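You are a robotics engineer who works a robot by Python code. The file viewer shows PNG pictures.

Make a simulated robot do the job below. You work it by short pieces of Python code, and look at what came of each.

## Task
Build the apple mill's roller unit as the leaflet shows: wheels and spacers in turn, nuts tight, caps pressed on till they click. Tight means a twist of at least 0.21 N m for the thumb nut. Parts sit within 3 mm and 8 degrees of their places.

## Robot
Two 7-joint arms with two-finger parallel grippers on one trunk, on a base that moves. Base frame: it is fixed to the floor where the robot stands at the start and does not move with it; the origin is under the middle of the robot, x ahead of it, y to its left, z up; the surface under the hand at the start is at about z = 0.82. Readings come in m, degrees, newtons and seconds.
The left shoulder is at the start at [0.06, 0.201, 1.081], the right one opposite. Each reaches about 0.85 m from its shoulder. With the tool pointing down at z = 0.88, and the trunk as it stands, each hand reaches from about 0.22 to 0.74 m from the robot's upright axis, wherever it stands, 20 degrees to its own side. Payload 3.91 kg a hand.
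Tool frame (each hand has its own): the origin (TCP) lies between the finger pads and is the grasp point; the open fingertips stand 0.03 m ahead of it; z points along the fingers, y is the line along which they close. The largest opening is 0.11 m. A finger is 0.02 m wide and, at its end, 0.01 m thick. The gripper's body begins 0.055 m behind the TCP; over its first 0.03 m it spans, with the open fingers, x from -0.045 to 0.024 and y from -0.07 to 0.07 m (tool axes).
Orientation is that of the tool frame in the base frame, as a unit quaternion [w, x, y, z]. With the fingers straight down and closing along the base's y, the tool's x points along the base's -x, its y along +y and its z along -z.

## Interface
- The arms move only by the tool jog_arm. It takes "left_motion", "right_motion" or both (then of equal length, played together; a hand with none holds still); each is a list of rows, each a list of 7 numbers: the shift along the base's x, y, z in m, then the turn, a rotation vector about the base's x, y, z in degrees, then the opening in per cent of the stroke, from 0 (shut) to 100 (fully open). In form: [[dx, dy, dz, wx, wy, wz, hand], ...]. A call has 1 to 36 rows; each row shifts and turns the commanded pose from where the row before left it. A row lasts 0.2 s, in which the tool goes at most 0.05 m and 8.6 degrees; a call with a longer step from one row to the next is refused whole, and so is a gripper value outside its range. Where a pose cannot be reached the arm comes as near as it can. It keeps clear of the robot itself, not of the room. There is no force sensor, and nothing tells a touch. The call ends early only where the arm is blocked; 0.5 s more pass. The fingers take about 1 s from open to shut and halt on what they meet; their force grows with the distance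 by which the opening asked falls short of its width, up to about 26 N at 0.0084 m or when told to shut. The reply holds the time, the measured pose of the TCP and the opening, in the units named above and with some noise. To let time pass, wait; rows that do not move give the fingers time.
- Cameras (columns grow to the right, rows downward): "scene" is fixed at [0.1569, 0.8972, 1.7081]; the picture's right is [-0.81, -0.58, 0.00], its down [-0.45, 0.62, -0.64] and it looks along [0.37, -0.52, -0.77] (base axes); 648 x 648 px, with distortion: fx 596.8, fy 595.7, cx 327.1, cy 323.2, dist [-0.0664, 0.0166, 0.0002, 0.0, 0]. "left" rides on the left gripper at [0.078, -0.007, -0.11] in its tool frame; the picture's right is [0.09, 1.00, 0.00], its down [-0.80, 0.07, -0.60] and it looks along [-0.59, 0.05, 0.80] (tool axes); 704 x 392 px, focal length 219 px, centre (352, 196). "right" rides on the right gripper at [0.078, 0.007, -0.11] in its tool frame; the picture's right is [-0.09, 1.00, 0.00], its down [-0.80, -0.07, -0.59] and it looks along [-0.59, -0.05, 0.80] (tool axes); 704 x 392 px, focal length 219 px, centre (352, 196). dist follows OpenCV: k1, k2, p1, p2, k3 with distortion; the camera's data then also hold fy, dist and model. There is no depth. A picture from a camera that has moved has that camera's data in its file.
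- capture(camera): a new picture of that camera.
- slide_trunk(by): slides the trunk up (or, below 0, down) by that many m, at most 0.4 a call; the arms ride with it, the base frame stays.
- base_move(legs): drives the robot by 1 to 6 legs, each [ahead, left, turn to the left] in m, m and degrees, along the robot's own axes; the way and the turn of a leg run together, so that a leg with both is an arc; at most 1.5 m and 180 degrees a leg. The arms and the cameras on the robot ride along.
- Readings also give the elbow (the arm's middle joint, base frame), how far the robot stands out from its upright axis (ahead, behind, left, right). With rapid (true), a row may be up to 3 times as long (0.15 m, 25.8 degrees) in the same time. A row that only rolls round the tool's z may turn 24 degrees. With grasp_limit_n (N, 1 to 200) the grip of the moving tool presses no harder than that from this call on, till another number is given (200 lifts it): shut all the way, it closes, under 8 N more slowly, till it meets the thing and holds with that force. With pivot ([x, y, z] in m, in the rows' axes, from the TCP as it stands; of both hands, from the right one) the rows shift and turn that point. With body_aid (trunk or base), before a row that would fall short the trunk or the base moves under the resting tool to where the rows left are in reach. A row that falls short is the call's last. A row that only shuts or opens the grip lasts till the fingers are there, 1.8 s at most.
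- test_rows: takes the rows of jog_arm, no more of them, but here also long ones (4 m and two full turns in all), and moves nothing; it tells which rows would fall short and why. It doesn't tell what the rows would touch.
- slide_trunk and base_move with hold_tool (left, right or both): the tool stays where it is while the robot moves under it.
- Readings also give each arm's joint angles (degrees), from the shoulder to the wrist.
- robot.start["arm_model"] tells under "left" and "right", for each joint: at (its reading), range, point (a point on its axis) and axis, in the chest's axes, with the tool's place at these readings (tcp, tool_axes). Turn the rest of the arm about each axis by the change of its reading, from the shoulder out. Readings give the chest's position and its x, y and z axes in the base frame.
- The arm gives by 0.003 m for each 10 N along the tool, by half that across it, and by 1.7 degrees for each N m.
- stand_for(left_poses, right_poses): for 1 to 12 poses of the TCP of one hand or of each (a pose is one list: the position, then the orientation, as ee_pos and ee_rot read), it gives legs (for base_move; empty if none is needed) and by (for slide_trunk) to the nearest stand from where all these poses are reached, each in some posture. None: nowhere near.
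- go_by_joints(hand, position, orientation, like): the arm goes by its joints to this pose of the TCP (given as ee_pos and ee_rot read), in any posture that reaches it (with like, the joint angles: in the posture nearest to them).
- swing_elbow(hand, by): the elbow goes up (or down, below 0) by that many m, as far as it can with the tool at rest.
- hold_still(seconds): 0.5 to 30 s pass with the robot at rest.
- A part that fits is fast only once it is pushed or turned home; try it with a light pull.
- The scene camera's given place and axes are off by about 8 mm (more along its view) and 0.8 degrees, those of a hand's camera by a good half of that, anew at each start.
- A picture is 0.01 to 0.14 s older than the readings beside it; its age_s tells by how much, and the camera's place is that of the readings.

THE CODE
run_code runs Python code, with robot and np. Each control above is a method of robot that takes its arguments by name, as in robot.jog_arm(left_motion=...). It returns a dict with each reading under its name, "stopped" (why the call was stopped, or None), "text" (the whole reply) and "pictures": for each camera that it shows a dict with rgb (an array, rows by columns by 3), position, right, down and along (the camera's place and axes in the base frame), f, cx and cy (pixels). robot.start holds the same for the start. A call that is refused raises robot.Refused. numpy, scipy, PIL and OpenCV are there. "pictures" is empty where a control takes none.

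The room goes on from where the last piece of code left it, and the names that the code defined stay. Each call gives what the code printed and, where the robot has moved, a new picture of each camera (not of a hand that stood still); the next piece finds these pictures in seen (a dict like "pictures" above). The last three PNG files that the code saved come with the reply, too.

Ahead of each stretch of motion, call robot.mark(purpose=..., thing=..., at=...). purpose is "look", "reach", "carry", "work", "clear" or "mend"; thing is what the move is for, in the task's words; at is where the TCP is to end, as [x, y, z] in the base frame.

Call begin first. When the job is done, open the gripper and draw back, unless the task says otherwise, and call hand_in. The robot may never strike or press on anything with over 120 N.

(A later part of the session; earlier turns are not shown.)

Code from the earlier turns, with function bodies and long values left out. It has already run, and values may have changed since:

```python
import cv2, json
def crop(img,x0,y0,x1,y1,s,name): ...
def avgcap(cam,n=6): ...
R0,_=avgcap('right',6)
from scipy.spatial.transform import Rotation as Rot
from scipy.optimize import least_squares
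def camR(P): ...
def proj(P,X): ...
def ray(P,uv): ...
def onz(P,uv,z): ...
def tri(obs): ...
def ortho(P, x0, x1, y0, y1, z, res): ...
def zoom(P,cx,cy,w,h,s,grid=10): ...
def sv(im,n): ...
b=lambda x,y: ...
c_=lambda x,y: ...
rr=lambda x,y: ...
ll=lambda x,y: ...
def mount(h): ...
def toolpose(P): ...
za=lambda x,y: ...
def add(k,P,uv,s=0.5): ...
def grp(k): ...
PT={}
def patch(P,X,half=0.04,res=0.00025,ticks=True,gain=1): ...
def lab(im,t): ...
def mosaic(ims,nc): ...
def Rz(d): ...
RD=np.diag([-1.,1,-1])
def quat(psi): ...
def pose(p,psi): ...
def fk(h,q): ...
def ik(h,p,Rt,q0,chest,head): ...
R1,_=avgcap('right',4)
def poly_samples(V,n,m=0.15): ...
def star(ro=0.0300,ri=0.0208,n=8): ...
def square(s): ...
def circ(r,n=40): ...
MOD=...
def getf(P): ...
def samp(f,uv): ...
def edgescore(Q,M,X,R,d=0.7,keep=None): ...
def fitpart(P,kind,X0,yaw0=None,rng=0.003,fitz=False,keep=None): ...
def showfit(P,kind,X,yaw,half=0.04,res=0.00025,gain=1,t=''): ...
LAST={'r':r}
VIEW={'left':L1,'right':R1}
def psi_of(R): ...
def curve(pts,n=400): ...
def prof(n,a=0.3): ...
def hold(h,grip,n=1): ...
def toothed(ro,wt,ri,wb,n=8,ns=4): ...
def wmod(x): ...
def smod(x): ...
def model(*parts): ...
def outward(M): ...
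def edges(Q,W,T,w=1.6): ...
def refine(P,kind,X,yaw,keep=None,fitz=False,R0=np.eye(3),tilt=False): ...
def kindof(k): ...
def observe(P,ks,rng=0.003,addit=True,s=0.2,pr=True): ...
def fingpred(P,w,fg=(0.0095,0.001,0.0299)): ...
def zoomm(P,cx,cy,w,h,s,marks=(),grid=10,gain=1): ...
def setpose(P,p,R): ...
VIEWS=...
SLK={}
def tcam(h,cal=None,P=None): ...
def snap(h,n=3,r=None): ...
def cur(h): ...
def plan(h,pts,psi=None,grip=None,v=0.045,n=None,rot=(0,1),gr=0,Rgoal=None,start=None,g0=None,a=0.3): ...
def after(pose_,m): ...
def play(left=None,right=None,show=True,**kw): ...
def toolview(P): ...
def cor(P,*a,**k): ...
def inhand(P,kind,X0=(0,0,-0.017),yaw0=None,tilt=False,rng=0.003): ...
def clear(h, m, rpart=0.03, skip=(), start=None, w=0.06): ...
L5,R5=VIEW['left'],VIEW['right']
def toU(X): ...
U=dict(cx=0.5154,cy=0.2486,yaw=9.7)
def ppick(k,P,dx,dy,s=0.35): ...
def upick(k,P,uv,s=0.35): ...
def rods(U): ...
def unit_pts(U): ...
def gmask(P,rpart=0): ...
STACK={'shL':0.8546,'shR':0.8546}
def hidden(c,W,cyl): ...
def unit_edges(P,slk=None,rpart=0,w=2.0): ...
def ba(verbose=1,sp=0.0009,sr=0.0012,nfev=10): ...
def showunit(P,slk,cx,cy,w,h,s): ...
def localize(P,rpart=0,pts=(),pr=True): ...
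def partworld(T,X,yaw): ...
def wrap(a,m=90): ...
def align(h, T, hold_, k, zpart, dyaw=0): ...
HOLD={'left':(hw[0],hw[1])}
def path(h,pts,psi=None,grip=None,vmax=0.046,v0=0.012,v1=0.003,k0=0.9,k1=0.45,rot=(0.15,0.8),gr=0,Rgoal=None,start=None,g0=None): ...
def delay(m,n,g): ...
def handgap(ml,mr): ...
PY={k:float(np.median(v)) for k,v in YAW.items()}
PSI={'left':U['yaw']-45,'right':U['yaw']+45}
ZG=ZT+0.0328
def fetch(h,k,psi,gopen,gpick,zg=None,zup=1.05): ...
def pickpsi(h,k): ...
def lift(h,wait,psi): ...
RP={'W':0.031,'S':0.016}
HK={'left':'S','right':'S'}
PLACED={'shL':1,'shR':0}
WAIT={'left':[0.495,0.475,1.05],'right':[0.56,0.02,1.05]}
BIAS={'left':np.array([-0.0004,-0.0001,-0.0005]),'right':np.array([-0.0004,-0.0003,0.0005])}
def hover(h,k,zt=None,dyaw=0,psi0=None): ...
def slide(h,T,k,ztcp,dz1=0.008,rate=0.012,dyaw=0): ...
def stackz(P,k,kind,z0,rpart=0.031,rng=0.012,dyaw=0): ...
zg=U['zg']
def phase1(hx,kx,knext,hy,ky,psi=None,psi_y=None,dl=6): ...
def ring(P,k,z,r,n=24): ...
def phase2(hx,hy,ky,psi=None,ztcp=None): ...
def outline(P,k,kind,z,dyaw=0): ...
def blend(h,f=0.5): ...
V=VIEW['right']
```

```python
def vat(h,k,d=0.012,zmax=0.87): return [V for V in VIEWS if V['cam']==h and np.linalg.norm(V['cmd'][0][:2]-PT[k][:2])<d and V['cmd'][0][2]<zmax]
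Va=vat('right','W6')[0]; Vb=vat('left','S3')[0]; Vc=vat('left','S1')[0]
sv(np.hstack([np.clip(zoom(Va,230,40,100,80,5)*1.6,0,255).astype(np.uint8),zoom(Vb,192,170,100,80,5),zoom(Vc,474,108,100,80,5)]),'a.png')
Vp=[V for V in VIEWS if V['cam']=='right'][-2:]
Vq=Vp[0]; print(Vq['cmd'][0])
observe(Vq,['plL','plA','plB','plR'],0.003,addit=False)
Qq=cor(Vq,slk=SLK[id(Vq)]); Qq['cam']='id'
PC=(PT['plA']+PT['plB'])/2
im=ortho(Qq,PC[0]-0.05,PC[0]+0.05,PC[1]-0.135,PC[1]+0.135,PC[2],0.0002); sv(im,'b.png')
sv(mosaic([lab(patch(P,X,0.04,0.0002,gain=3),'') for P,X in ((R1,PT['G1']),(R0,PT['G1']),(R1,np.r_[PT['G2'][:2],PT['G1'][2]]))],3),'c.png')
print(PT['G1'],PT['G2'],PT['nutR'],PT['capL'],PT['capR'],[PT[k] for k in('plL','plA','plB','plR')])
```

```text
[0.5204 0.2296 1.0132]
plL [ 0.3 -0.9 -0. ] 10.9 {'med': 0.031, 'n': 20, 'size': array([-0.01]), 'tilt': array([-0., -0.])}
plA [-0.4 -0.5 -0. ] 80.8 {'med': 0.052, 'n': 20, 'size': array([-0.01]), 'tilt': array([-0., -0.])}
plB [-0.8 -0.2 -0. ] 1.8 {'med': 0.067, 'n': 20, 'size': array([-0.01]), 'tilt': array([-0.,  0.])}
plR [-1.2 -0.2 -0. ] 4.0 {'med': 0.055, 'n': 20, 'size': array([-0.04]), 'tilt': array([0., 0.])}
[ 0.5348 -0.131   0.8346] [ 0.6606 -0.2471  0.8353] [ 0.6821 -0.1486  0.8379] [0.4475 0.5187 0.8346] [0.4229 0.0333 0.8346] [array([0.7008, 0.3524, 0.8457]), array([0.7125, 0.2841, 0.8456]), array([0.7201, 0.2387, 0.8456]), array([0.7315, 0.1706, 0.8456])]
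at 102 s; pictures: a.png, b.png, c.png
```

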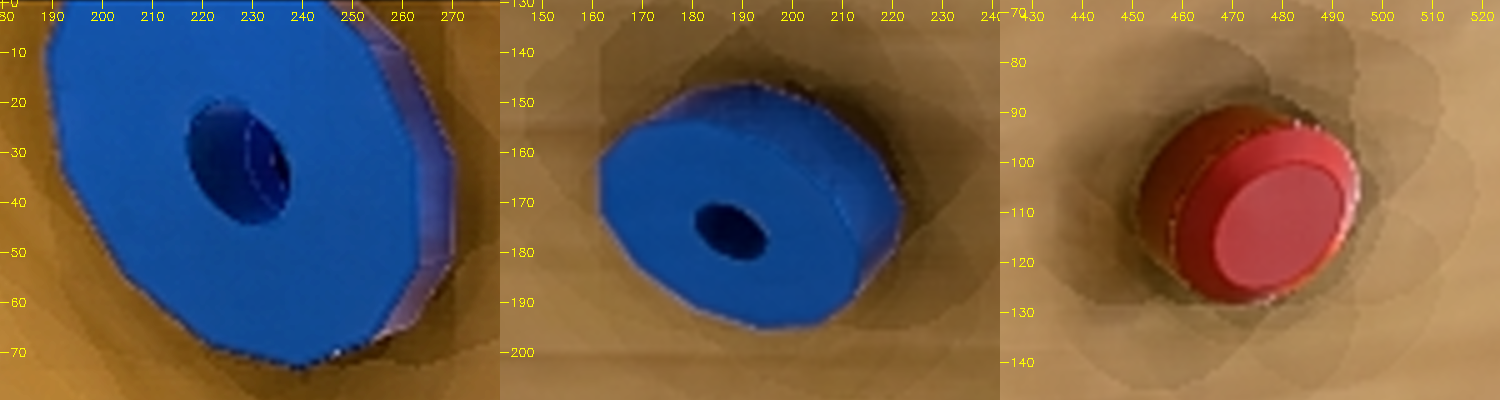

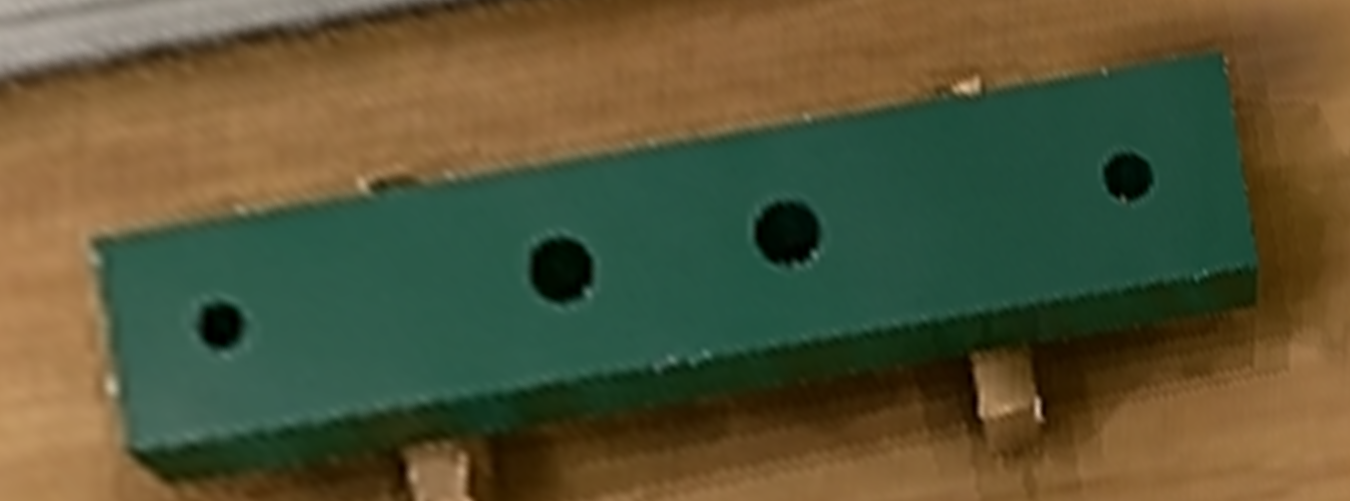

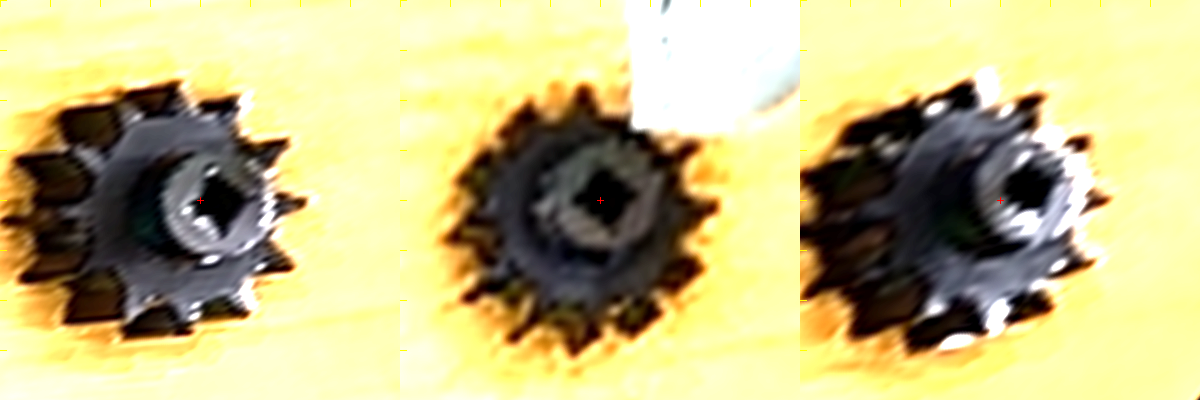

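```python
def ngon(r,n=12): a=(np.arange(n)+.5)*2*np.pi/n; return np.c_[np.cos(a),np.sin(a)]*r/np.cos(np.pi/n)
MOD['nut']=model((poly_samples(ngon(0.0157),4,0.2),0),(circ(0.0044,24),0))
for P,k in ((Vb,'nutL'),(Va,'nutR'),(R5,'nutR')):
    Q=cor(P); M=MOD['nut']; keep=proj(Q,M[0]+PT[k])[:,1]>4
    res_=[]
    for y0 in (0,10,20):
        X,yw,sc=fitpart(P,'nut',PT[k].copy(),y0,0.003,keep=keep); X,yw,inf=refine(P,'nut',X,yw,keep=keep); res_.append((round(float(edgescore(Q,M,X,Rz(yw),0.7,keep)),2),round(yw%30,1),np.round((X-PT[k])*1e3,1),inf['size'],inf['med']))
    print(k,res_)
    # height of the nut from its lower rim
    d=Q['position']-X; d[2]=0; d/=np.linalg.norm(d); M0=tuple(a[M[2]==0] for a in M); kp=((M0[0]@Rz(yw).T)@d)>0.006
    hs=np.arange(0.010,0.024,0.0002); print(' height',hs[np.argmax([edgescore(Q,M0,X-[0,0,h],Rz(yw),0.5,kp) for h in hs])])
```

```text
nutL [(1.73, np.float64(15.5), array([ 0.8, -1.7, -0. ]), array([-0.25, -0.21]), 0.156), (1.73, np.float64(15.5), array([ 0.8, -1.7, -0. ]), array([-0.25, -0.2 ]), 0.164), (1.73, np.float64(15.5), array([ 0.8, -1.7, -0. ]), array([-0.25, -0.2 ]), 0.164)]
 height 0.011800000000000005
nutR [(1.62, np.float64(28.0), array([-0.4, -0.1, -0. ]), array([-0.28, -0.08]), 0.069), (1.62, np.float64(28.0), array([-0.4, -0.1, -0. ]), array([-0.28, -0.08]), 0.069), (1.57, np.float64(27.4), array([-0.4, -0.1, -0. ]), array([-0.23, -0.08]), 0.073)]
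 height 0.010400000000000001
nutR [(1.73, np.float64(28.3), array([-1.4,  1. , -0. ]), array([-0.2, -0.2]), 0.103), (1.73, np.float64(28.3), array([-1.4,  1. , -0. ]), array([-0.2, -0.2]), 0.101), (1.73, np.float64(28.3), array([-1.4,  1. , -0. ]), array([-0.2, -0.2]), 0.101)]
 height 0.011000000000000003
at 102 s; pictures: none, as the robot has not moved
```

```python
MOD['nut']=model((poly_samples(ngon(0.0155),4,0.2),0),(circ(0.0043,24),0)); RP['nut']=0.017
PY['nutR']=28.2; PY['nutL']=15.5
mx,g=fetch('right','nutR',148.2,42,48,zg=ZG+0.0005)
my,t=hover('left','shL'); my=delay(my,6,0)
print(clear('right',mx,0,w=0.046),clear('left',my,0.016,w=0.03),handgap(my,mx),robot.test_rows(right_motion=mx.tolist())['text'])
robot.mark(purpose="reach",thing="thumb nut",at=g.tolist())
play(left=my,right=mx); PLACED['shR']+=1; STACK['shR']=U['zg']+0.016*PLACED['shR']; HK['right']='nut'
V=VIEW['left']; LAST['T']=localize(V,0.016); o=inhand(V,'S',HOLD['left'][0],HOLD['left'][1]); HOLD['left']=(0.6*o[0]+0.4*o[2],o[1]); a_=align('left',LAST['T'],HOLD['left'],'shL',U['ztip'])
o=inhand(VIEW['right'],'nut',(0,0,0.8379-cur('right')[0][2]-0.001),0); HOLD['right']=(o[0],o[1])
stackz(V,'shL','W',zg+0.080,0.016); print(PLACED)
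sv(np.hstack([zoomm(V,350,150,140,140,5,np.vstack([ring(V,'shR',0.9358,0.015),proj(cor(V,slk=SLK[id(V)]),[PT['shL']])])),zoom(VIEW['right'],350,150,140,140,5)]),'a.png')
```

```text
[ 15.  15.  16.  14.  36.  51.  56.  88. 130. 172. 207. 228. 245. 254. 257. 259. 260. 260.] [108. 108. 108. 108. 108. 108.  92.  61.  43.  42.  30.  25.  13.   7.   7.   7.   7.] [0.25 0.25 0.25 0.26 0.31 0.35 0.38 0.38 0.38 0.38 0.39 0.41 0.44 0.45 0.45 0.45 0.45 0.45] every row is in reach
left n 18 t 106.7 p [0.5116 0.2707 1.012 ] psi -34.89 w 0.0297 cam [-0.9  0.1 -1.8] [0.24 0.09 0.11] rd [-1.3  1.1 -1.4] q [-23.4, 31.8, 10.3, 103.3, -26.3, 59.6, 4.4] cz 1.0814
right n 18 t 106.7 p [ 0.6821 -0.1486  0.8541] psi 148.20 w 0.0529 cam [-1.5 -1.5  0.9] [0.21 0.03 0.07] rd [-0.9 -0.5  0.9] q [41.2, 46.7, 25.7, 83.5, -47.2, 54.0, -133.8] cz 1.0814
loc left [-0.27  1.1  -0.81] [ 0.25 -0.   -0.04] n 169 med 0.07 sd [0.29 0.28 0.2 ]
in hand [  0.43  -0.21 -16.51] 44.91 {'med': 0.07, 'n': 96, 'size': array([0.09, 0.08]), 'tilt': array([-0.,  0.])} | free z [ -0.15  -0.24 -15.57] 44.89 {'med': 0.077, 'n': 96, 'size': array([-0.01,  0.02]), 'tilt': array([-0.,  0.])}
part off [-0.17  0.77  2.07] yaw off 0.44
in hand [  0.53  -1.03 -17.2 ] -0.12 {'med': 0.148, 'n': 71, 'size': array([-0.02,  0.01]), 'tilt': array([ 0., -0.])} | free z [  0.59  -1.03 -17.31] -0.12 {'med': 0.154, 'n': 71, 'size': array([-0.,  0.]), 'tilt': array([ 0., -0.])}
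shL W expect 0.9348 found [(np.float32(2.01), np.float64(0.9353), 44), (np.float32(2.0), np.float64(0.9348), 44)]
{'shL': 5, 'shR': 5}
at 107 s; pictures: scene, right, left, a.png
```

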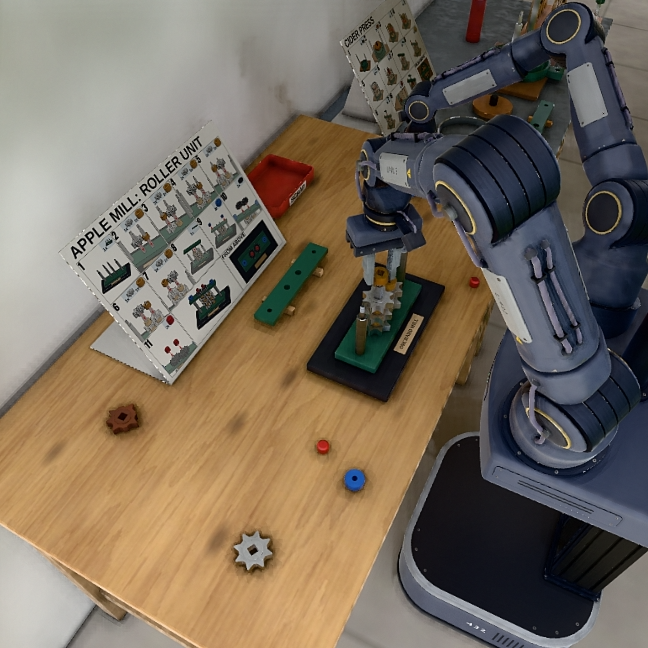

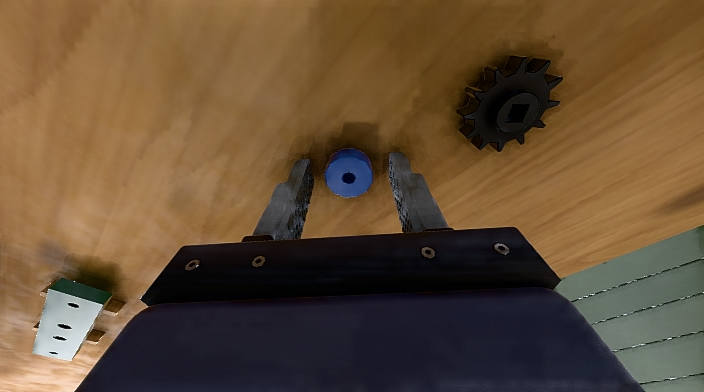

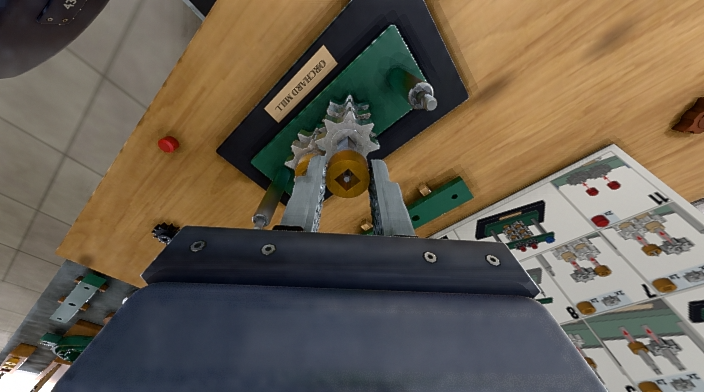

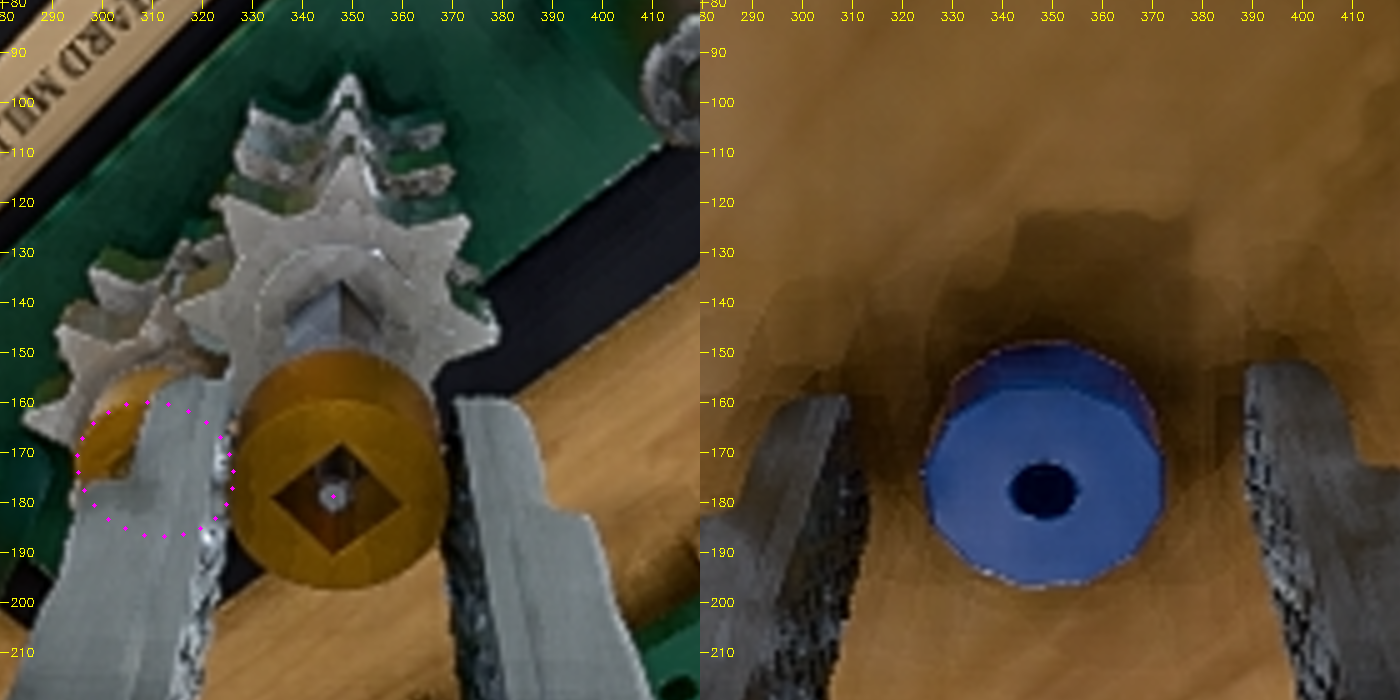

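```python
WAIT['right']=[0.59,-0.04,1.04]
LAST['T']=blend('left',0.6)
phase2('right','left','shL',psi=165)
```

```text
part off [-0.15  0.53  2.19] yaw off 0.44
160.0 0.32
left n 8 t 110.3 p [0.5118 0.2703 0.9696] psi -35.32 w 0.0297 cam [-0.3  0.9 -0.7] [ 0.27 -0.04 -0.14] rd [-0.4  1.2 -2.4] q [-22.6, 36.1, 8.7, 106.0, -28.7, 52.4, 5.6] cz 1.0814
right n 8 t 110.3 p [ 0.59 -0.04  1.04] psi 165.00 w 0.0314 cam [0.7 1.2 1.3] [ 0.01 -0.11  0.03] rd [1.4 0.6 0.7] q [35.0, 18.5, 38.6, 101.6, -34.2, 68.2, -139.1] cz 1.0814
loc left [-0.33  1.13 -1.44] [ 0.17 -0.   -0.16] n 162 med 0.09 sd [0.21 0.17 0.16]
in hand [  0.3   -0.21 -16.14] 45.36 {'med': 0.154, 'n': 82, 'size': array([-0.05,  0.2 ]), 'tilt': array([-0.,  0.])} | free z [  0.53  -0.19 -16.53] 45.61 {'med': 0.157, 'n': 84, 'size': array([-0.01,  0.18]), 'tilt': array([-0.,  0.])}
part off [ -0.09   0.25 -40.92] yaw off -0.13
lifted part
in hand [  0.26  -0.05 -17.2 ] 1.29 {'med': 0.18, 'n': 72, 'size': array([0.27, 0.  ]), 'tilt': array([-0.,  0.])} | free z [ -1.01   0.06 -15.14] 1.47 {'med': 0.176, 'n': 72, 'size': array([ 0.01, -0.04]), 'tilt': array([-0.,  0.])}
at 110 s; pictures: scene, right, left, a.png
```

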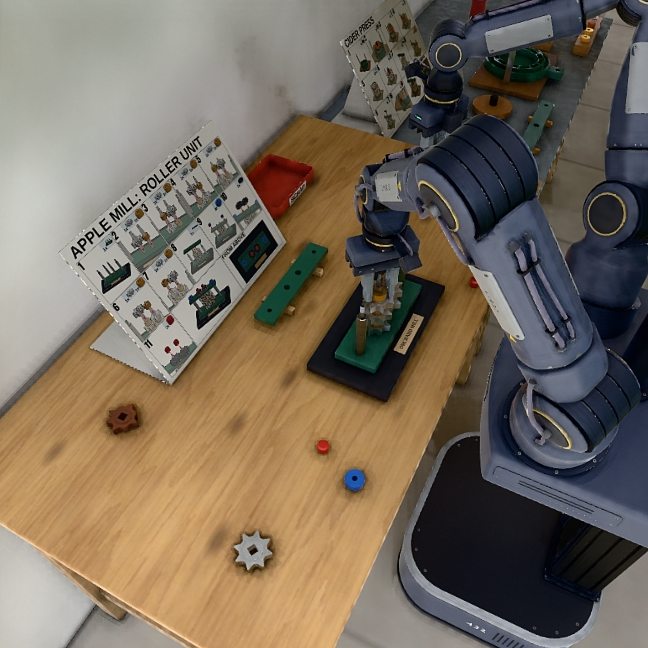

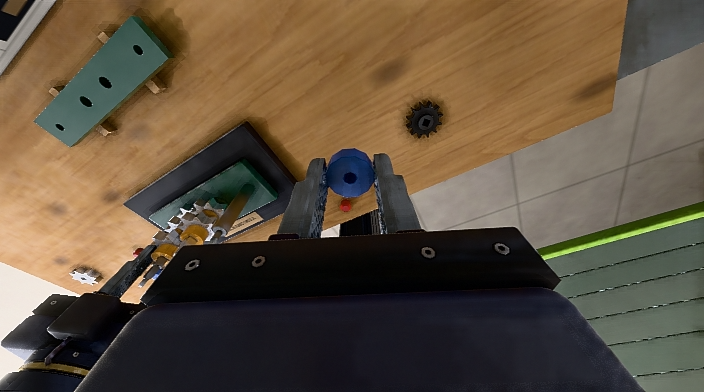

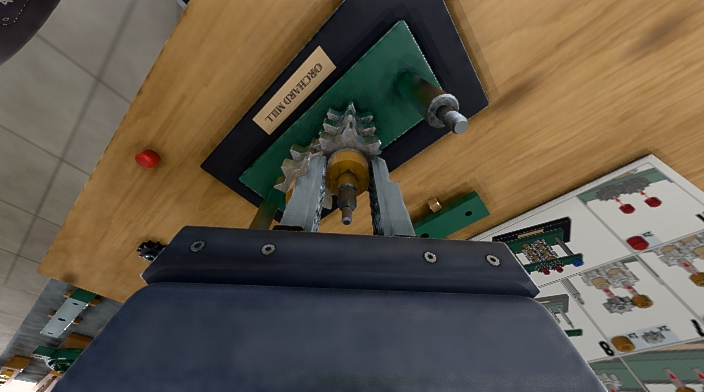

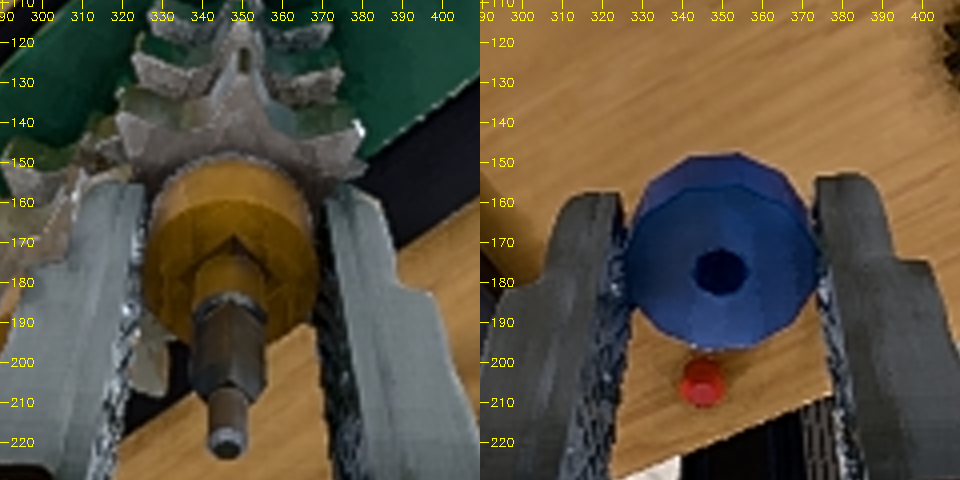

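```python
HOLD['right']=(np.array([0.0002,0,-0.0171]),1.3)
mx,g=fetch('left','W4',pickpsi('left','W4'),42,72); print(clear('left',mx,0,w=0.046))
robot.mark(purpose="reach",thing="wheel",at=g.tolist())
play(left=mx); PLACED['shL']+=1; STACK['shL']=U['zg']+0.016*6; HK['left']='W'
o=inhand(VIEW['left'],'W',(0,0,0.8365-cur('left')[0][2]),45); HOLD['left']=((0.5*o[0]+0.5*o[2])*[1,0,1]+[0,-0.0002,0],o[1])
```

```text
[ 13.  13.  13.  17.  38.  51.  56.  83. 121. 163. 199. 233. 267. 295. 311. 317. 319. 319. 320.]
left n 19 t 115.8 p [0.4277 0.7184 0.8536] psi -63.40 w 0.0797 cam [-1.6  0.2 -0.2] [ 0.13  0.   -0.19] rd [-0.9  0.3 -1.2] q [34.5, 35.0, -7.2, 95.5, -18.3, 37.7, -99.9] cz 1.0812
in hand [  2.22   0.74 -17.1 ] 44.98 {'med': 0.137, 'n': 119, 'size': array([0.  , 0.22]), 'tilt': array([-0.,  0.])} | free z [  2.06   0.73 -16.83] 44.97 {'med': 0.138, 'n': 119, 'size': array([-0.02,  0.2 ]), 'tilt': array([-0.,  0.])}
at 116 s; pictures: scene, left
```

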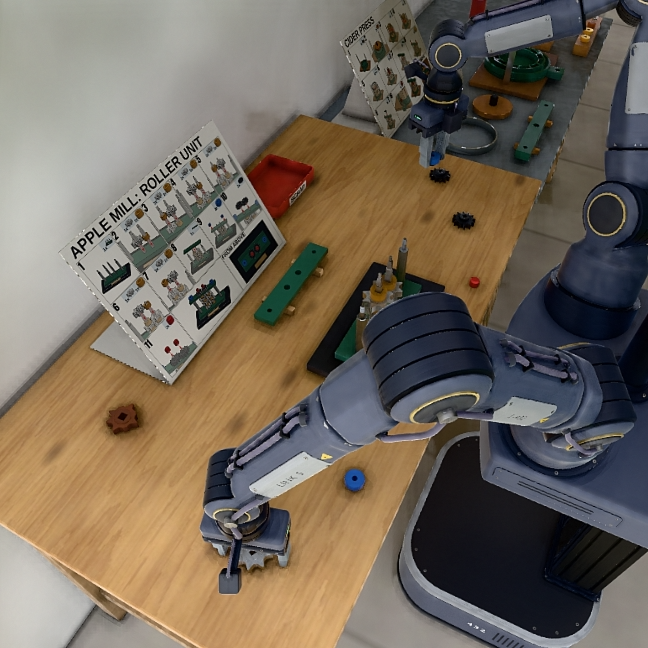

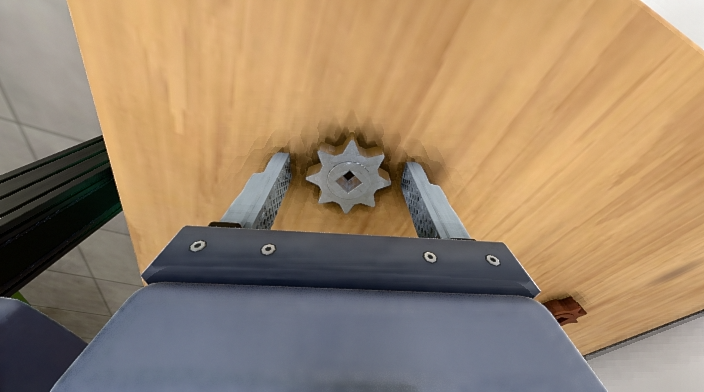

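```python
robot.mark(purpose="reach",thing="wheel",at=cur('left')[0].tolist())
play(left=hold('left',0)); o=inhand(VIEW['left'],'W',HOLD['left'][0],45); HOLD['left']=(0.6*o[0]+0.4*o[2],o[1])
def carry(h,t,psi,zu=1.062,zl=0.97,via=0.35,rot=(0.12,0.75),app=0.02):
    p=cur(h)[0]; t=np.array(t,float)
    return path(h,[np.r_[p[:2],p[2]+0.05],np.r_[0.9*p[:2]+0.1*t[:2],zl],np.r_[(1-via)*p[:2]+via*t[:2],zu],np.r_[0.2*p[:2]+0.8*t[:2],zu+0.003],np.r_[t[:2],zu],t+[0,0,app+0.01],t+[0,0,app],t],psi,k1=0.38,rot=rot)
X,yw=HOLD['left']; psi=PSI['left']+wrap(U['yaw']-yw-PSI['left'])
t=np.r_[PT['shR'][:2]-(Rz(psi)@X)[:2],U['ztip']-X[2]+0.003]-BIAS['left']
m=carry('left',t,psi); print(clear('left',m,0.031))
assert clear('left',m,0.031).min()>=5
robot.mark(purpose="carry",thing="wheel",at=t.tolist())
play(left=m); V=VIEW['left']; LAST['T']=localize(V,0.031); o=inhand(V,'W',HOLD['left'][0],45); HOLD['left']=(0.6*o[0]+0.4*o[2],o[1]); a_=align('left',LAST['T'],HOLD['left'],'shR',U['ztip'])
sv(zoomm(V,360,160,140,140,6,np.vstack([ring(V,'shL',0.9518,0.015),proj(cor(V,slk=SLK[id(V)]),[PT['shR'],PT['shL']])])),'a.png')
```

```text
left n 1 t 117.5 p [0.4277 0.7184 0.8536] psi -63.40 w 0.0576 cam [-1.7  1.   0.4] [-0.08  0.15 -0.1 ] rd [-0.7 -0.2 -0.9] q [34.4, 35.1, -7.3, 95.3, -18.3, 38.2, -99.7] cz 1.0812
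in hand [  1.51  -0.23 -16.97] 45.0 {'med': 0.149, 'n': 119, 'size': array([-0.06,  0.18]), 'tilt': array([0., 0.])} | free z [  1.61  -0.22 -17.13] 45.0 {'med': 0.141, 'n': 119, 'size': array([-0.03,  0.18]), 'tilt': array([0., 0.])}
[318. 307. 283. 254. 227. 200. 167. 128.  90.  59.  50.  38.  35.  33.  26.  13.   5.   5.   5.   5.]
left n 20 t 122.4 p [0.5182 0.2264 1.0135] psi -35.46 w 0.0576 cam [-0.8  1.  -0.5] [ 0.19 -0.1   0.01] rd [ 0.1 -0.5 -1.1] q [-29.1, 36.4, 9.8, 98.5, -25.1, 61.0, 7.8] cz 1.081
loc left [ 0.49  0.79 -0.82] [ 0.26  0.04 -0.03] n 131 med 0.08 sd [0.28 0.32 0.22]
in hand [  1.56  -0.2  -17.03] 45.06 {'med': 0.096, 'n': 115, 'size': array([-0.05,  0.02]), 'tilt': array([-0.,  0.])} | free z [  1.7   -0.19 -17.25] 45.05 {'med': 0.097, 'n': 115, 'size': array([-0.02,  0.03]), 'tilt': array([-0.,  0.])}
part off [0.71 0.34 2.59] yaw off 0.03
at 122 s; pictures: scene, left, a.png
```

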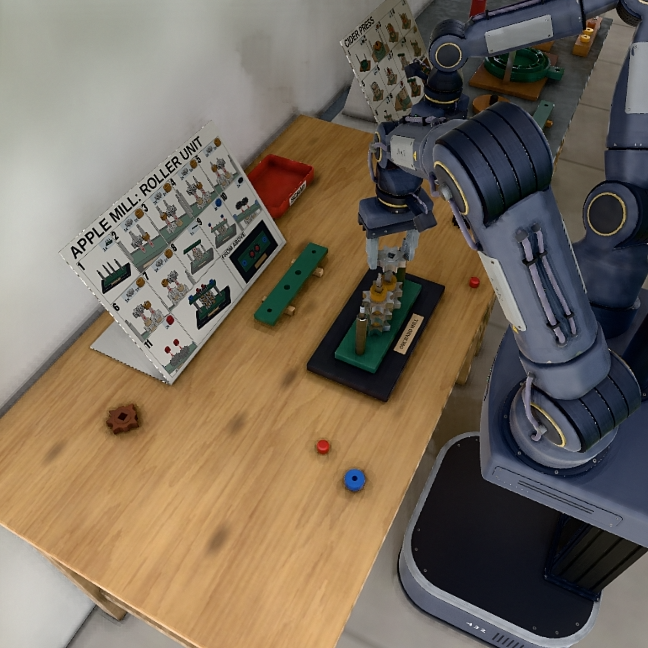

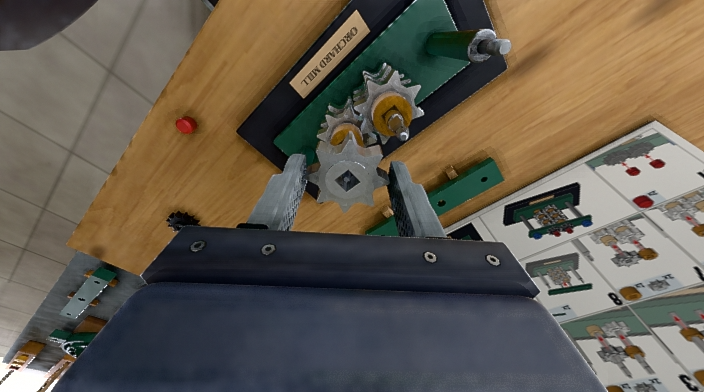

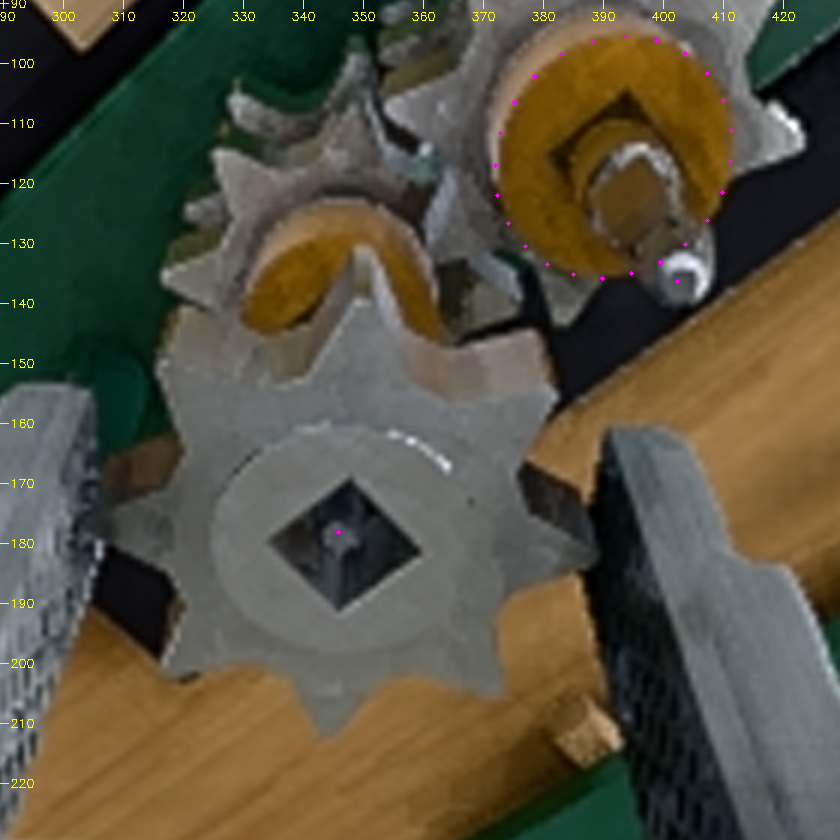

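```python
T=localize(V,0.031,pts=[(PT['shR'],np.array([346.3,179.2]),0.3),(PT['shL'],np.array([402.9,136.6]),0.3)])
X=HOLD['left'][0]; m,pg=slide('left',blend('left',0.8),'shR',U['zg']+0.096+0.002-X[2])
robot.mark(purpose="carry",thing="wheel",at=pg.tolist())
play(left=m); V=VIEW['left']; T=localize(V,0.031); o=inhand(V,'W',HOLD['left'][0],45,tilt=True); a_=align('left',T,HOLD['left'],'shR',U['ztip'])
sv(zoom(V,370,170,150,130,6),'a.png')
```

```text
loc left [ 0.2   0.69 -0.93] [ 0.29 -0.05 -0.03] n 131 med 0.08 sd [0.18 0.15 0.22]
part off [0.37 0.21 2.56] yaw off 0.03
left n 7 t 124.2 p [0.5178 0.2262 0.9708] psi -35.49 w 0.0576 cam [-0.5 -0.  -1.2] [ 0.06 -0.02  0.02] rd [-0.2  0.9  0.2] q [-28.3, 40.2, 8.4, 101.4, -26.9, 53.9, 9.0] cz 1.081
loc left [0.04 0.87 0.38] [ 0.07  0.08 -0.04] n 124 med 0.12 sd [0.2  0.21 0.19]
in hand [  1.65  -0.26 -17.12] 45.03 {'med': 0.148, 'n': 107, 'size': array([-0.01,  0.26]), 'tilt': array([-0., -0.])} | free z [  1.79  -0.24 -17.35] 44.83 {'med': 0.12, 'n': 107, 'size': array([-0.02,  0.23]), 'tilt': array([-0.6, -1. ])}
part off [ -0.12   0.15 -38.94] yaw off -0.01
at 124 s; pictures: scene, left, a.png
```

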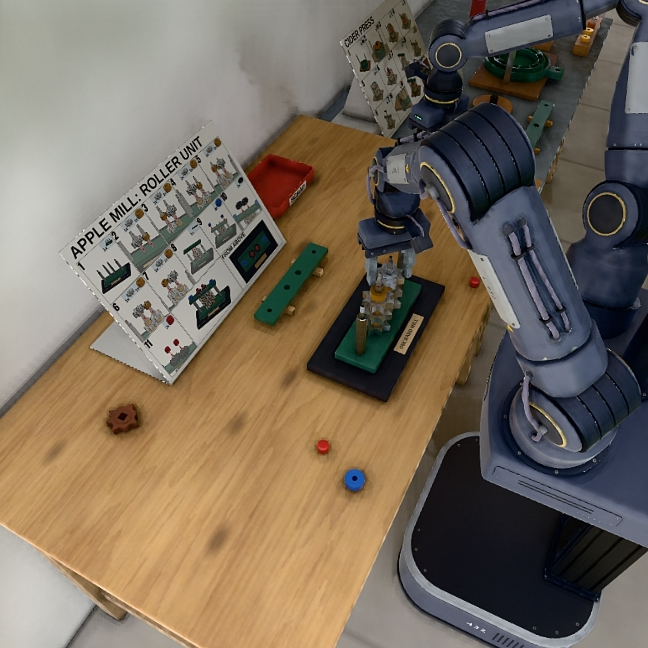

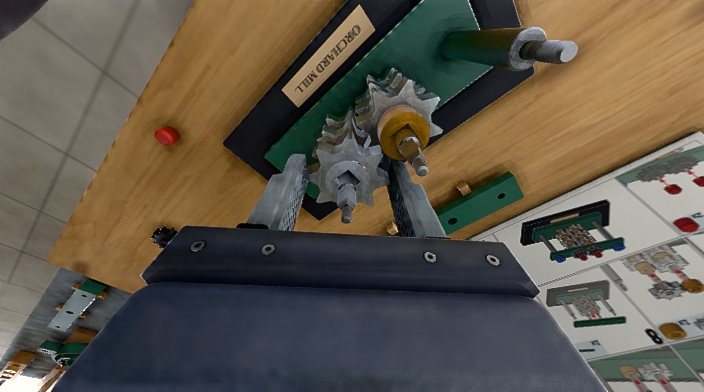

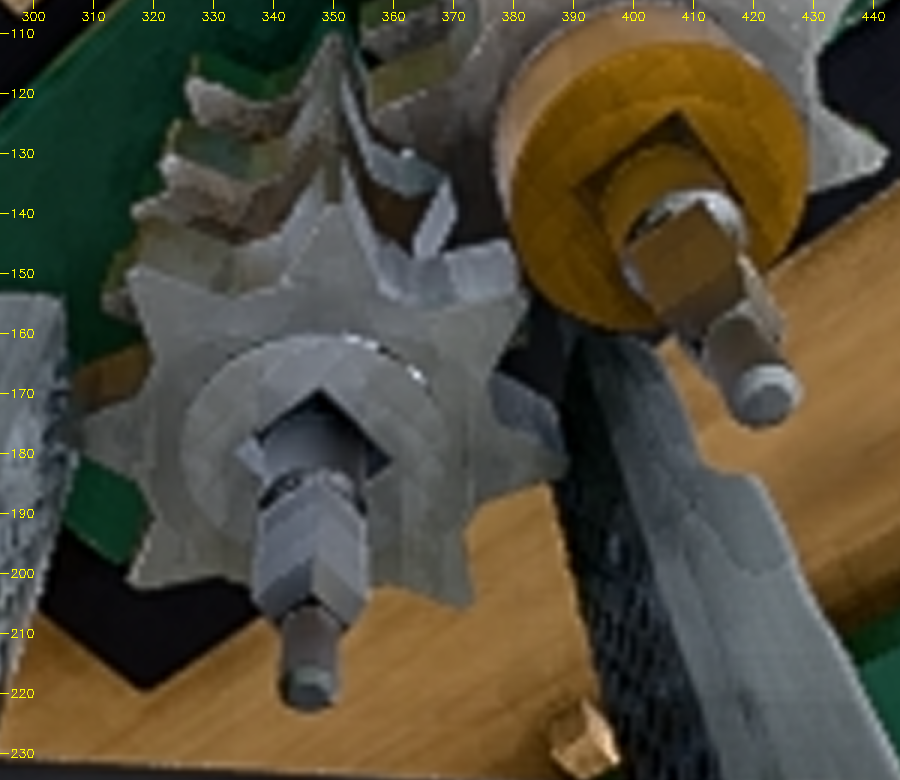

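```python
PT['plate']=(PT['plL']+PT['plR'])/2; d=PT['plL']-PT['plR']; ypl=np.degrees(np.arctan2(-d[0],d[1])); print(PT['plate'],ypl)
# plate thickness from its near lower edge
Vq=[V for V in VIEWS if V['cam']=='right' and abs(V['cmd'][0][2]-1.0132)<0.002 and psi_of(V['cmd'][1])>85][0]; Qq=cor(Vq,slk=SLK[id(Vq)])
vv=np.linspace(-0.1,0.1,40); Mn=(np.c_[np.zeros(40),vv,np.zeros(40)],np.tile([0,1.,0],(40,1)))
us=np.arange(0.018,0.026,0.0001); print('half width',us[np.argmax([edgescore(Qq,Mn,PT['plate']+Rz(ypl)@[u,0,0],Rz(ypl),0.5) for u in us])])
hs=np.arange(0.006,0.018,0.0002); print('thick',hs[np.argmax([edgescore(Qq,Mn,PT['plate']+Rz(ypl)@[-0.022,0,-h],Rz(ypl),0.5) for h in hs])])
mx,g=fetch('left','plate',ypl-90,66,60,zg=0.8648); print(clear('left',mx,0,w=0.073),robot.test_rows(left_motion=mx.tolist())['text'],handgap(mx,hold('right',0)))
robot.mark(purpose="reach",thing="top plate",at=g.tolist())
play(left=mx); PLACED['shR']+=1; STACK['shR']=U['zg']+0.016*6; HK['left']='plate'
```

```text
[0.7162 0.2615 0.8457] 9.613332062095187
half width 0.02129999999999998
thick 0.01199999999999999
[ 12.  12.  13.  27.  38.  50.  74.  99. 119. 118. 119. 121. 121. 121.] every row is in reach [0.28 0.28 0.28 0.27 0.28 0.29 0.3  0.31 0.32 0.33 0.33 0.33 0.33 0.33]
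left n 14 t 127.6 p [0.7162 0.2615 0.8648] psi -80.39 w 0.0663 cam [-0.8  1.  -1.2] [ 0.26  0.08 -0.12] rd [-0.5  1.5 -0.9] q [-14.0, 73.2, 14.0, 53.7, -36.3, 65.6, -52.3] cz 1.0797
at 128 s; pictures: scene, left
```

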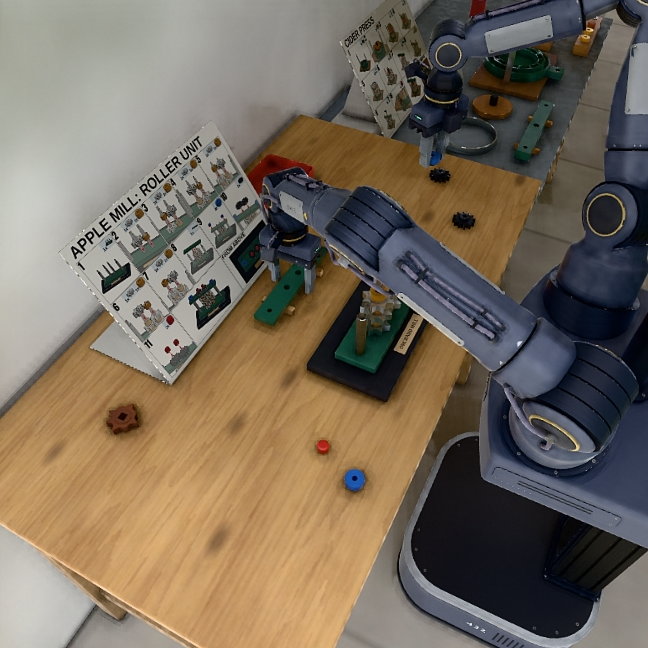

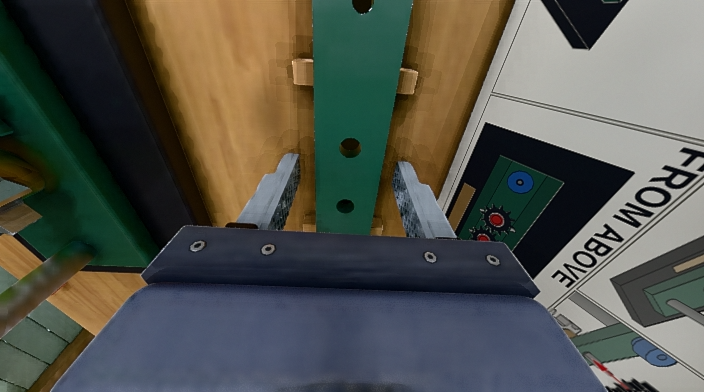

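```python
def shift(p,dx): return (p[0]+[dx,0],p[1])
xs=np.linspace(-0.085,0.04,40); e1=(np.c_[xs,np.full(40,0.0215)],np.tile([1.,0],(40,1))); e2=(np.c_[xs,np.full(40,-0.0215)],np.tile([1.,0],(40,1)))
PLM=model((e1,0),(e2,0),(shift(circ(0.0063,32),-0.023),0),(shift(circ(0.0063,32),0.023),0),(shift(circ(0.0047,32),-0.0921),0))
PLC=np.array([[0,0],[0,0],[-0.023,0],[0.023,0],[-0.0921,0]])[PLM[2]]; PLG=np.array([0,0,1,1,2])[PLM[2]]
PLO=np.c_[PLM[1][:,1],-PLM[1][:,0],np.zeros(len(PLG))]; PLO*=np.sign((PLO[:,:2]*(PLM[0][:,:2]-PLC)).sum(1))[:,None]
def platefit(P,x0,holes=True,sz=0.5):
    Q=toolview(P); x=np.r_[x0,np.zeros(9-len(x0))]
    def W(x):
        R=Rot.from_euler('xyz',[x[3],x[4],x[5]],degrees=True).as_matrix(); return (PLM[0]+PLO*x[6:][PLG][:,None]/1e3)@R.T+x[:3]/1e3,PLM[1]@R.T
    for it in range(5):
        w,t=W(x); uv=proj(Q,w); keep=(uv[:,1]>3)&(uv[:,1]<228)&~((PLG==0)&(w[:,0]>-0.02))
        e,n,wt=edges(Q,w,t,w=3 if it<2 else 1.3); wt=wt*keep
        f=lambda y:np.r_[wt*((proj(Q,W(y)[0])-e)*n).sum(1)/0.25,y[6:]/0.3,y[3]/0.3,y[4]/2,(y[2]-x0[2])/sz]
        s=least_squares(f,x,loss='cauchy'); x=s.x
    print('plate in hand xyz',np.round(x[:3],2),'roll,pitch,yaw',np.round(x[3:6],2),'size',np.round(x[6:],2),'med',round(np.median(np.abs(s.fun[:len(wt)][wt>0.2]))*0.25,2),'sd',np.round(np.sqrt(np.diag(np.linalg.inv(s.jac.T@s.jac)))[:6],2))
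    return x,proj(Q,W(x)[0])[keep]
xp,_=platefit(VIEW['left'],[0,0,-19,0,0,0],sz=2)
sv(zoom(VIEW['left'],505,205,110,90,8,0),'b.png')
robot.mark(purpose="reach",thing="top plate",at=cur('left')[0].tolist())
play(left=hold('left',0),grasp_limit_n=200)
xp,uv=platefit(VIEW['left'],xp[:6],sz=2)
sv(zoomm(VIEW['left'],355,118,140,236,4,uv,grid=20),'a.png')
```

```text
plate in hand xyz [  0.97  -0.12 -17.57] roll,pitch,yaw [ 0.09 -0.33 -0.01] size [0.49 0.21 0.07] med 0.11 sd [0.15 0.04 0.27 0.31 0.22 0.04]
left n 1 t 128.7 p [0.7162 0.2615 0.8648] psi -80.39 w 0.0436 cam [-0.1 -0.9 -0.1] [ 0.28  0.13 -0.09] rd [ 0.9 -0.7  0.4] q [-14.1, 73.2, 14.0, 53.5, -36.3, 65.9, -52.4] cz 1.0797
plate in hand xyz [  0.8   -0.21 -18.45] roll,pitch,yaw [ 0.1  -0.39 -0.03] size [ 0.52  0.23 -0.04] med 0.09 sd [0.17 0.04 0.3  0.32 0.24 0.04]
at 129 s; pictures: scene, left, b.png, a.png
```

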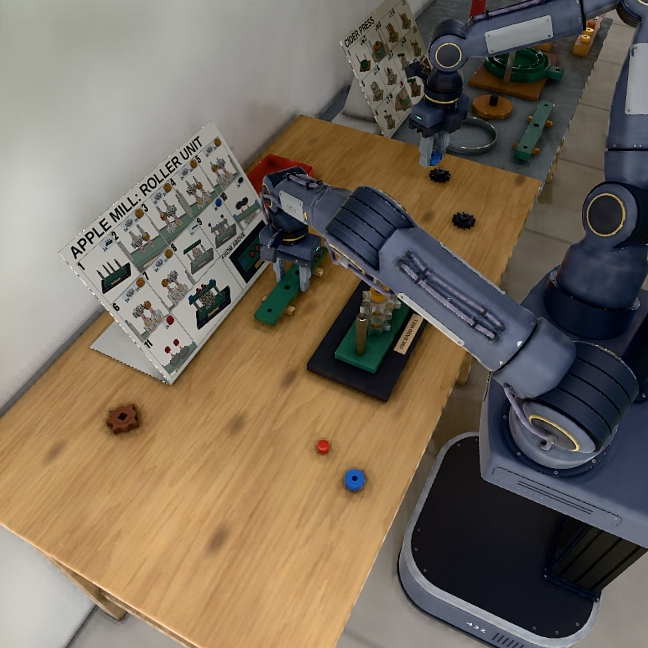

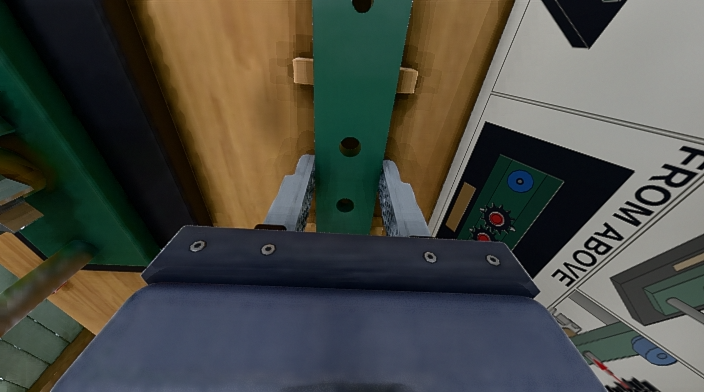

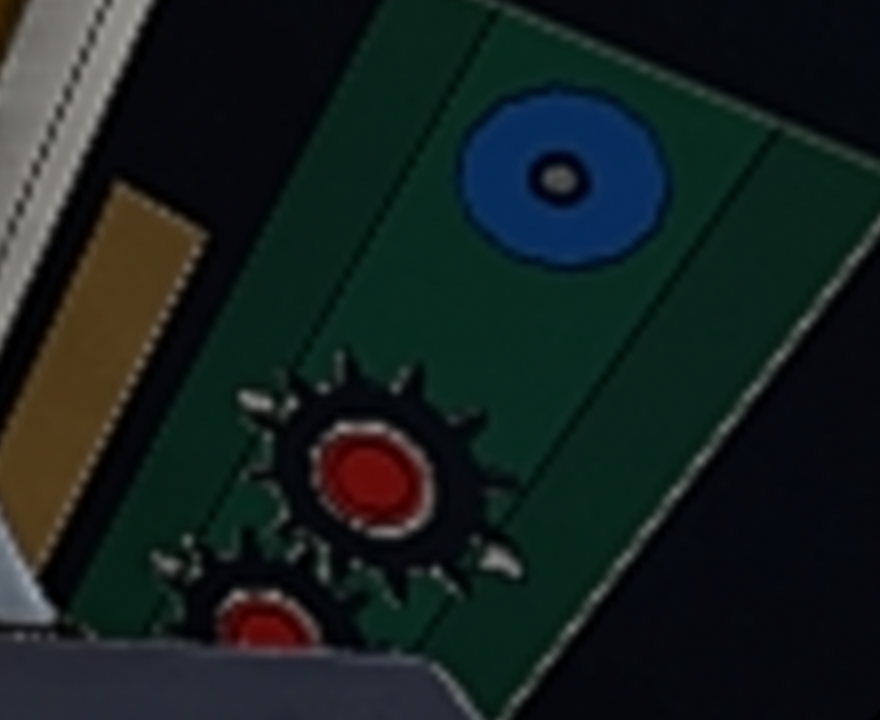

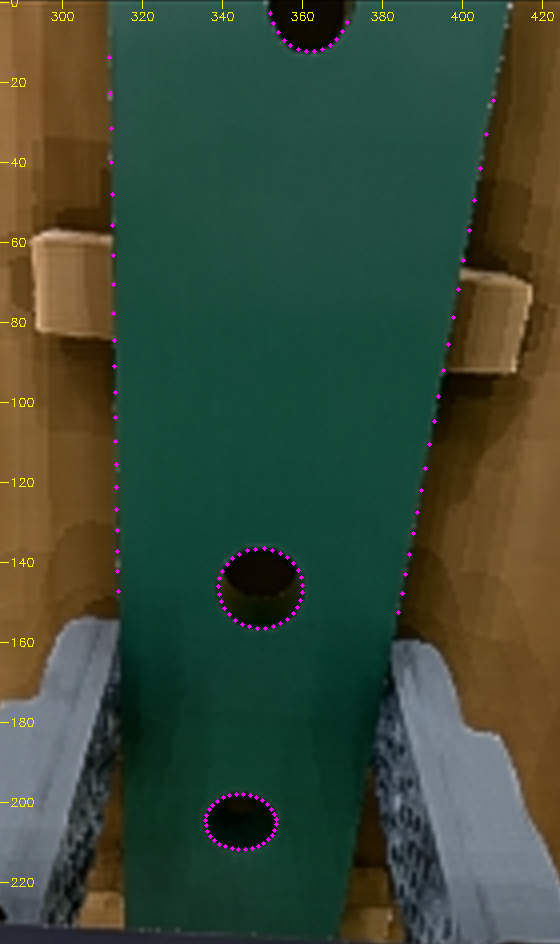

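```python
PT['mid']=np.array([U['cx'],U['cy'],U['ztip']])
psi=U['yaw']-90-xp[5]+0.1
t=np.r_[PT['mid'][:2]-(Rz(psi)@xp[:3]/1e3)[:2],0.990+0.0305]-BIAS['left']
p=cur('left')[0]
m=path('left',[p+[0,0,0.05],np.r_[0.95*p[:2]+0.05*t[:2],1.0],np.r_[0.6*p[:2]+0.4*t[:2],1.062],np.r_[0.15*p[:2]+0.85*t[:2],1.062],np.r_[t[:2],1.058],t+[0,0,0.02],t],psi,vmax=0.036,v0=0.006,k0=0.5,k1=0.38)
X_=p+np.cumsum(m[:,:3],0); print(np.c_[toU(X_)[:,0],X_[:,2]-0.0305].T)
robot.mark(purpose="carry",thing="top plate",at=t.tolist())
play(left=m); V=VIEW['left']
xp,uv=platefit(V,xp[:6],sz=1)
_gmask=gmask
def gmask(P,rpart=0):
    if rpart!='plate': return _gmask(P,rpart)
    m=_gmask(P,0); X=np.array([[x,y,z] for x in(-0.116,0.116) for y in(-0.0235,0.0235) for z in(0.017,0.032)])
    cv2.fillConvexPoly(m,cv2.convexHull(np.round(proj(tcam(P['cam']),X)).astype(np.int32)),1); return m
def plateoff(T,xp):
    p,R=T; Rp=R@RD@Rot.from_euler('xyz',xp[3:6],degrees=True).as_matrix(); c=p+R@RD@xp[:3]/1e3
    for k,x in(('postL',-0.0921),('shL',-0.023),('shR',0.023),('postR',0.0921)):
        w=c+Rp@[x,0,-0.012]; print(k,np.round(Rz(-U['yaw'])@(w-PT[k])*1e3,2)[:2],'bottom z %.4f'%w[2])
    return c,Rp
T=localize(V,'plate'); c,Rp=plateoff(T,xp)
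Q=cor(V,slk=SLK[id(V)])
sv(zoomm(V,355,118,260,236,5,np.vstack([uv[::2],proj(Q,unit_pts(U)[0][V['ued'][0]]),proj(Q,[PT[k] for k in('postL','shL','shR')])]),grid=20),'a.png')
```

```text
[[0.2002 0.1999 0.1991 0.196  0.189  0.1761 0.1556 0.1281 0.0958 0.0617 0.0314 0.0105 0.0015 0.0005 0.0003 0.0003 0.0003]
 [0.8417 0.8535 0.8727 0.9029 0.9366 0.9684 0.9959 1.0161 1.0273 1.031  1.0304 1.0272 1.0163 1.0061 0.9989 0.994  0.9905]]
left n 17 t 132.5 p [0.5156 0.2486 1.021 ] psi -80.33 w 0.0436 cam [-0.3  0.7 -1. ] [ 0.4   0.06 -0.14] rd [-0.4  0.7 -0.9] q [-19.4, 34.6, 20.2, 100.1, -30.8, 64.0, -34.8] cz 1.0804
plate in hand xyz [  1.05  -0.17 -18.78] roll,pitch,yaw [-0.03 -0.36 -0.02] size [ 0.69  0.19 -0.29] med 0.14 sd [0.16 0.04 0.28 0.29 0.25 0.05]
loc left [-0.03  1.43 -1.23] [ 0.04  0.02 -0.04] n 108 med 0.08 sd [0.37 0.41 0.31]
postL [0.24 0.63] bottom z 0.9885
shL [0.32 0.74] bottom z 0.9889
shR [0.37 0.44] bottom z 0.9891
postR [0.45 0.54] bottom z 0.9895
at 132 s; pictures: scene, left, a.png
```

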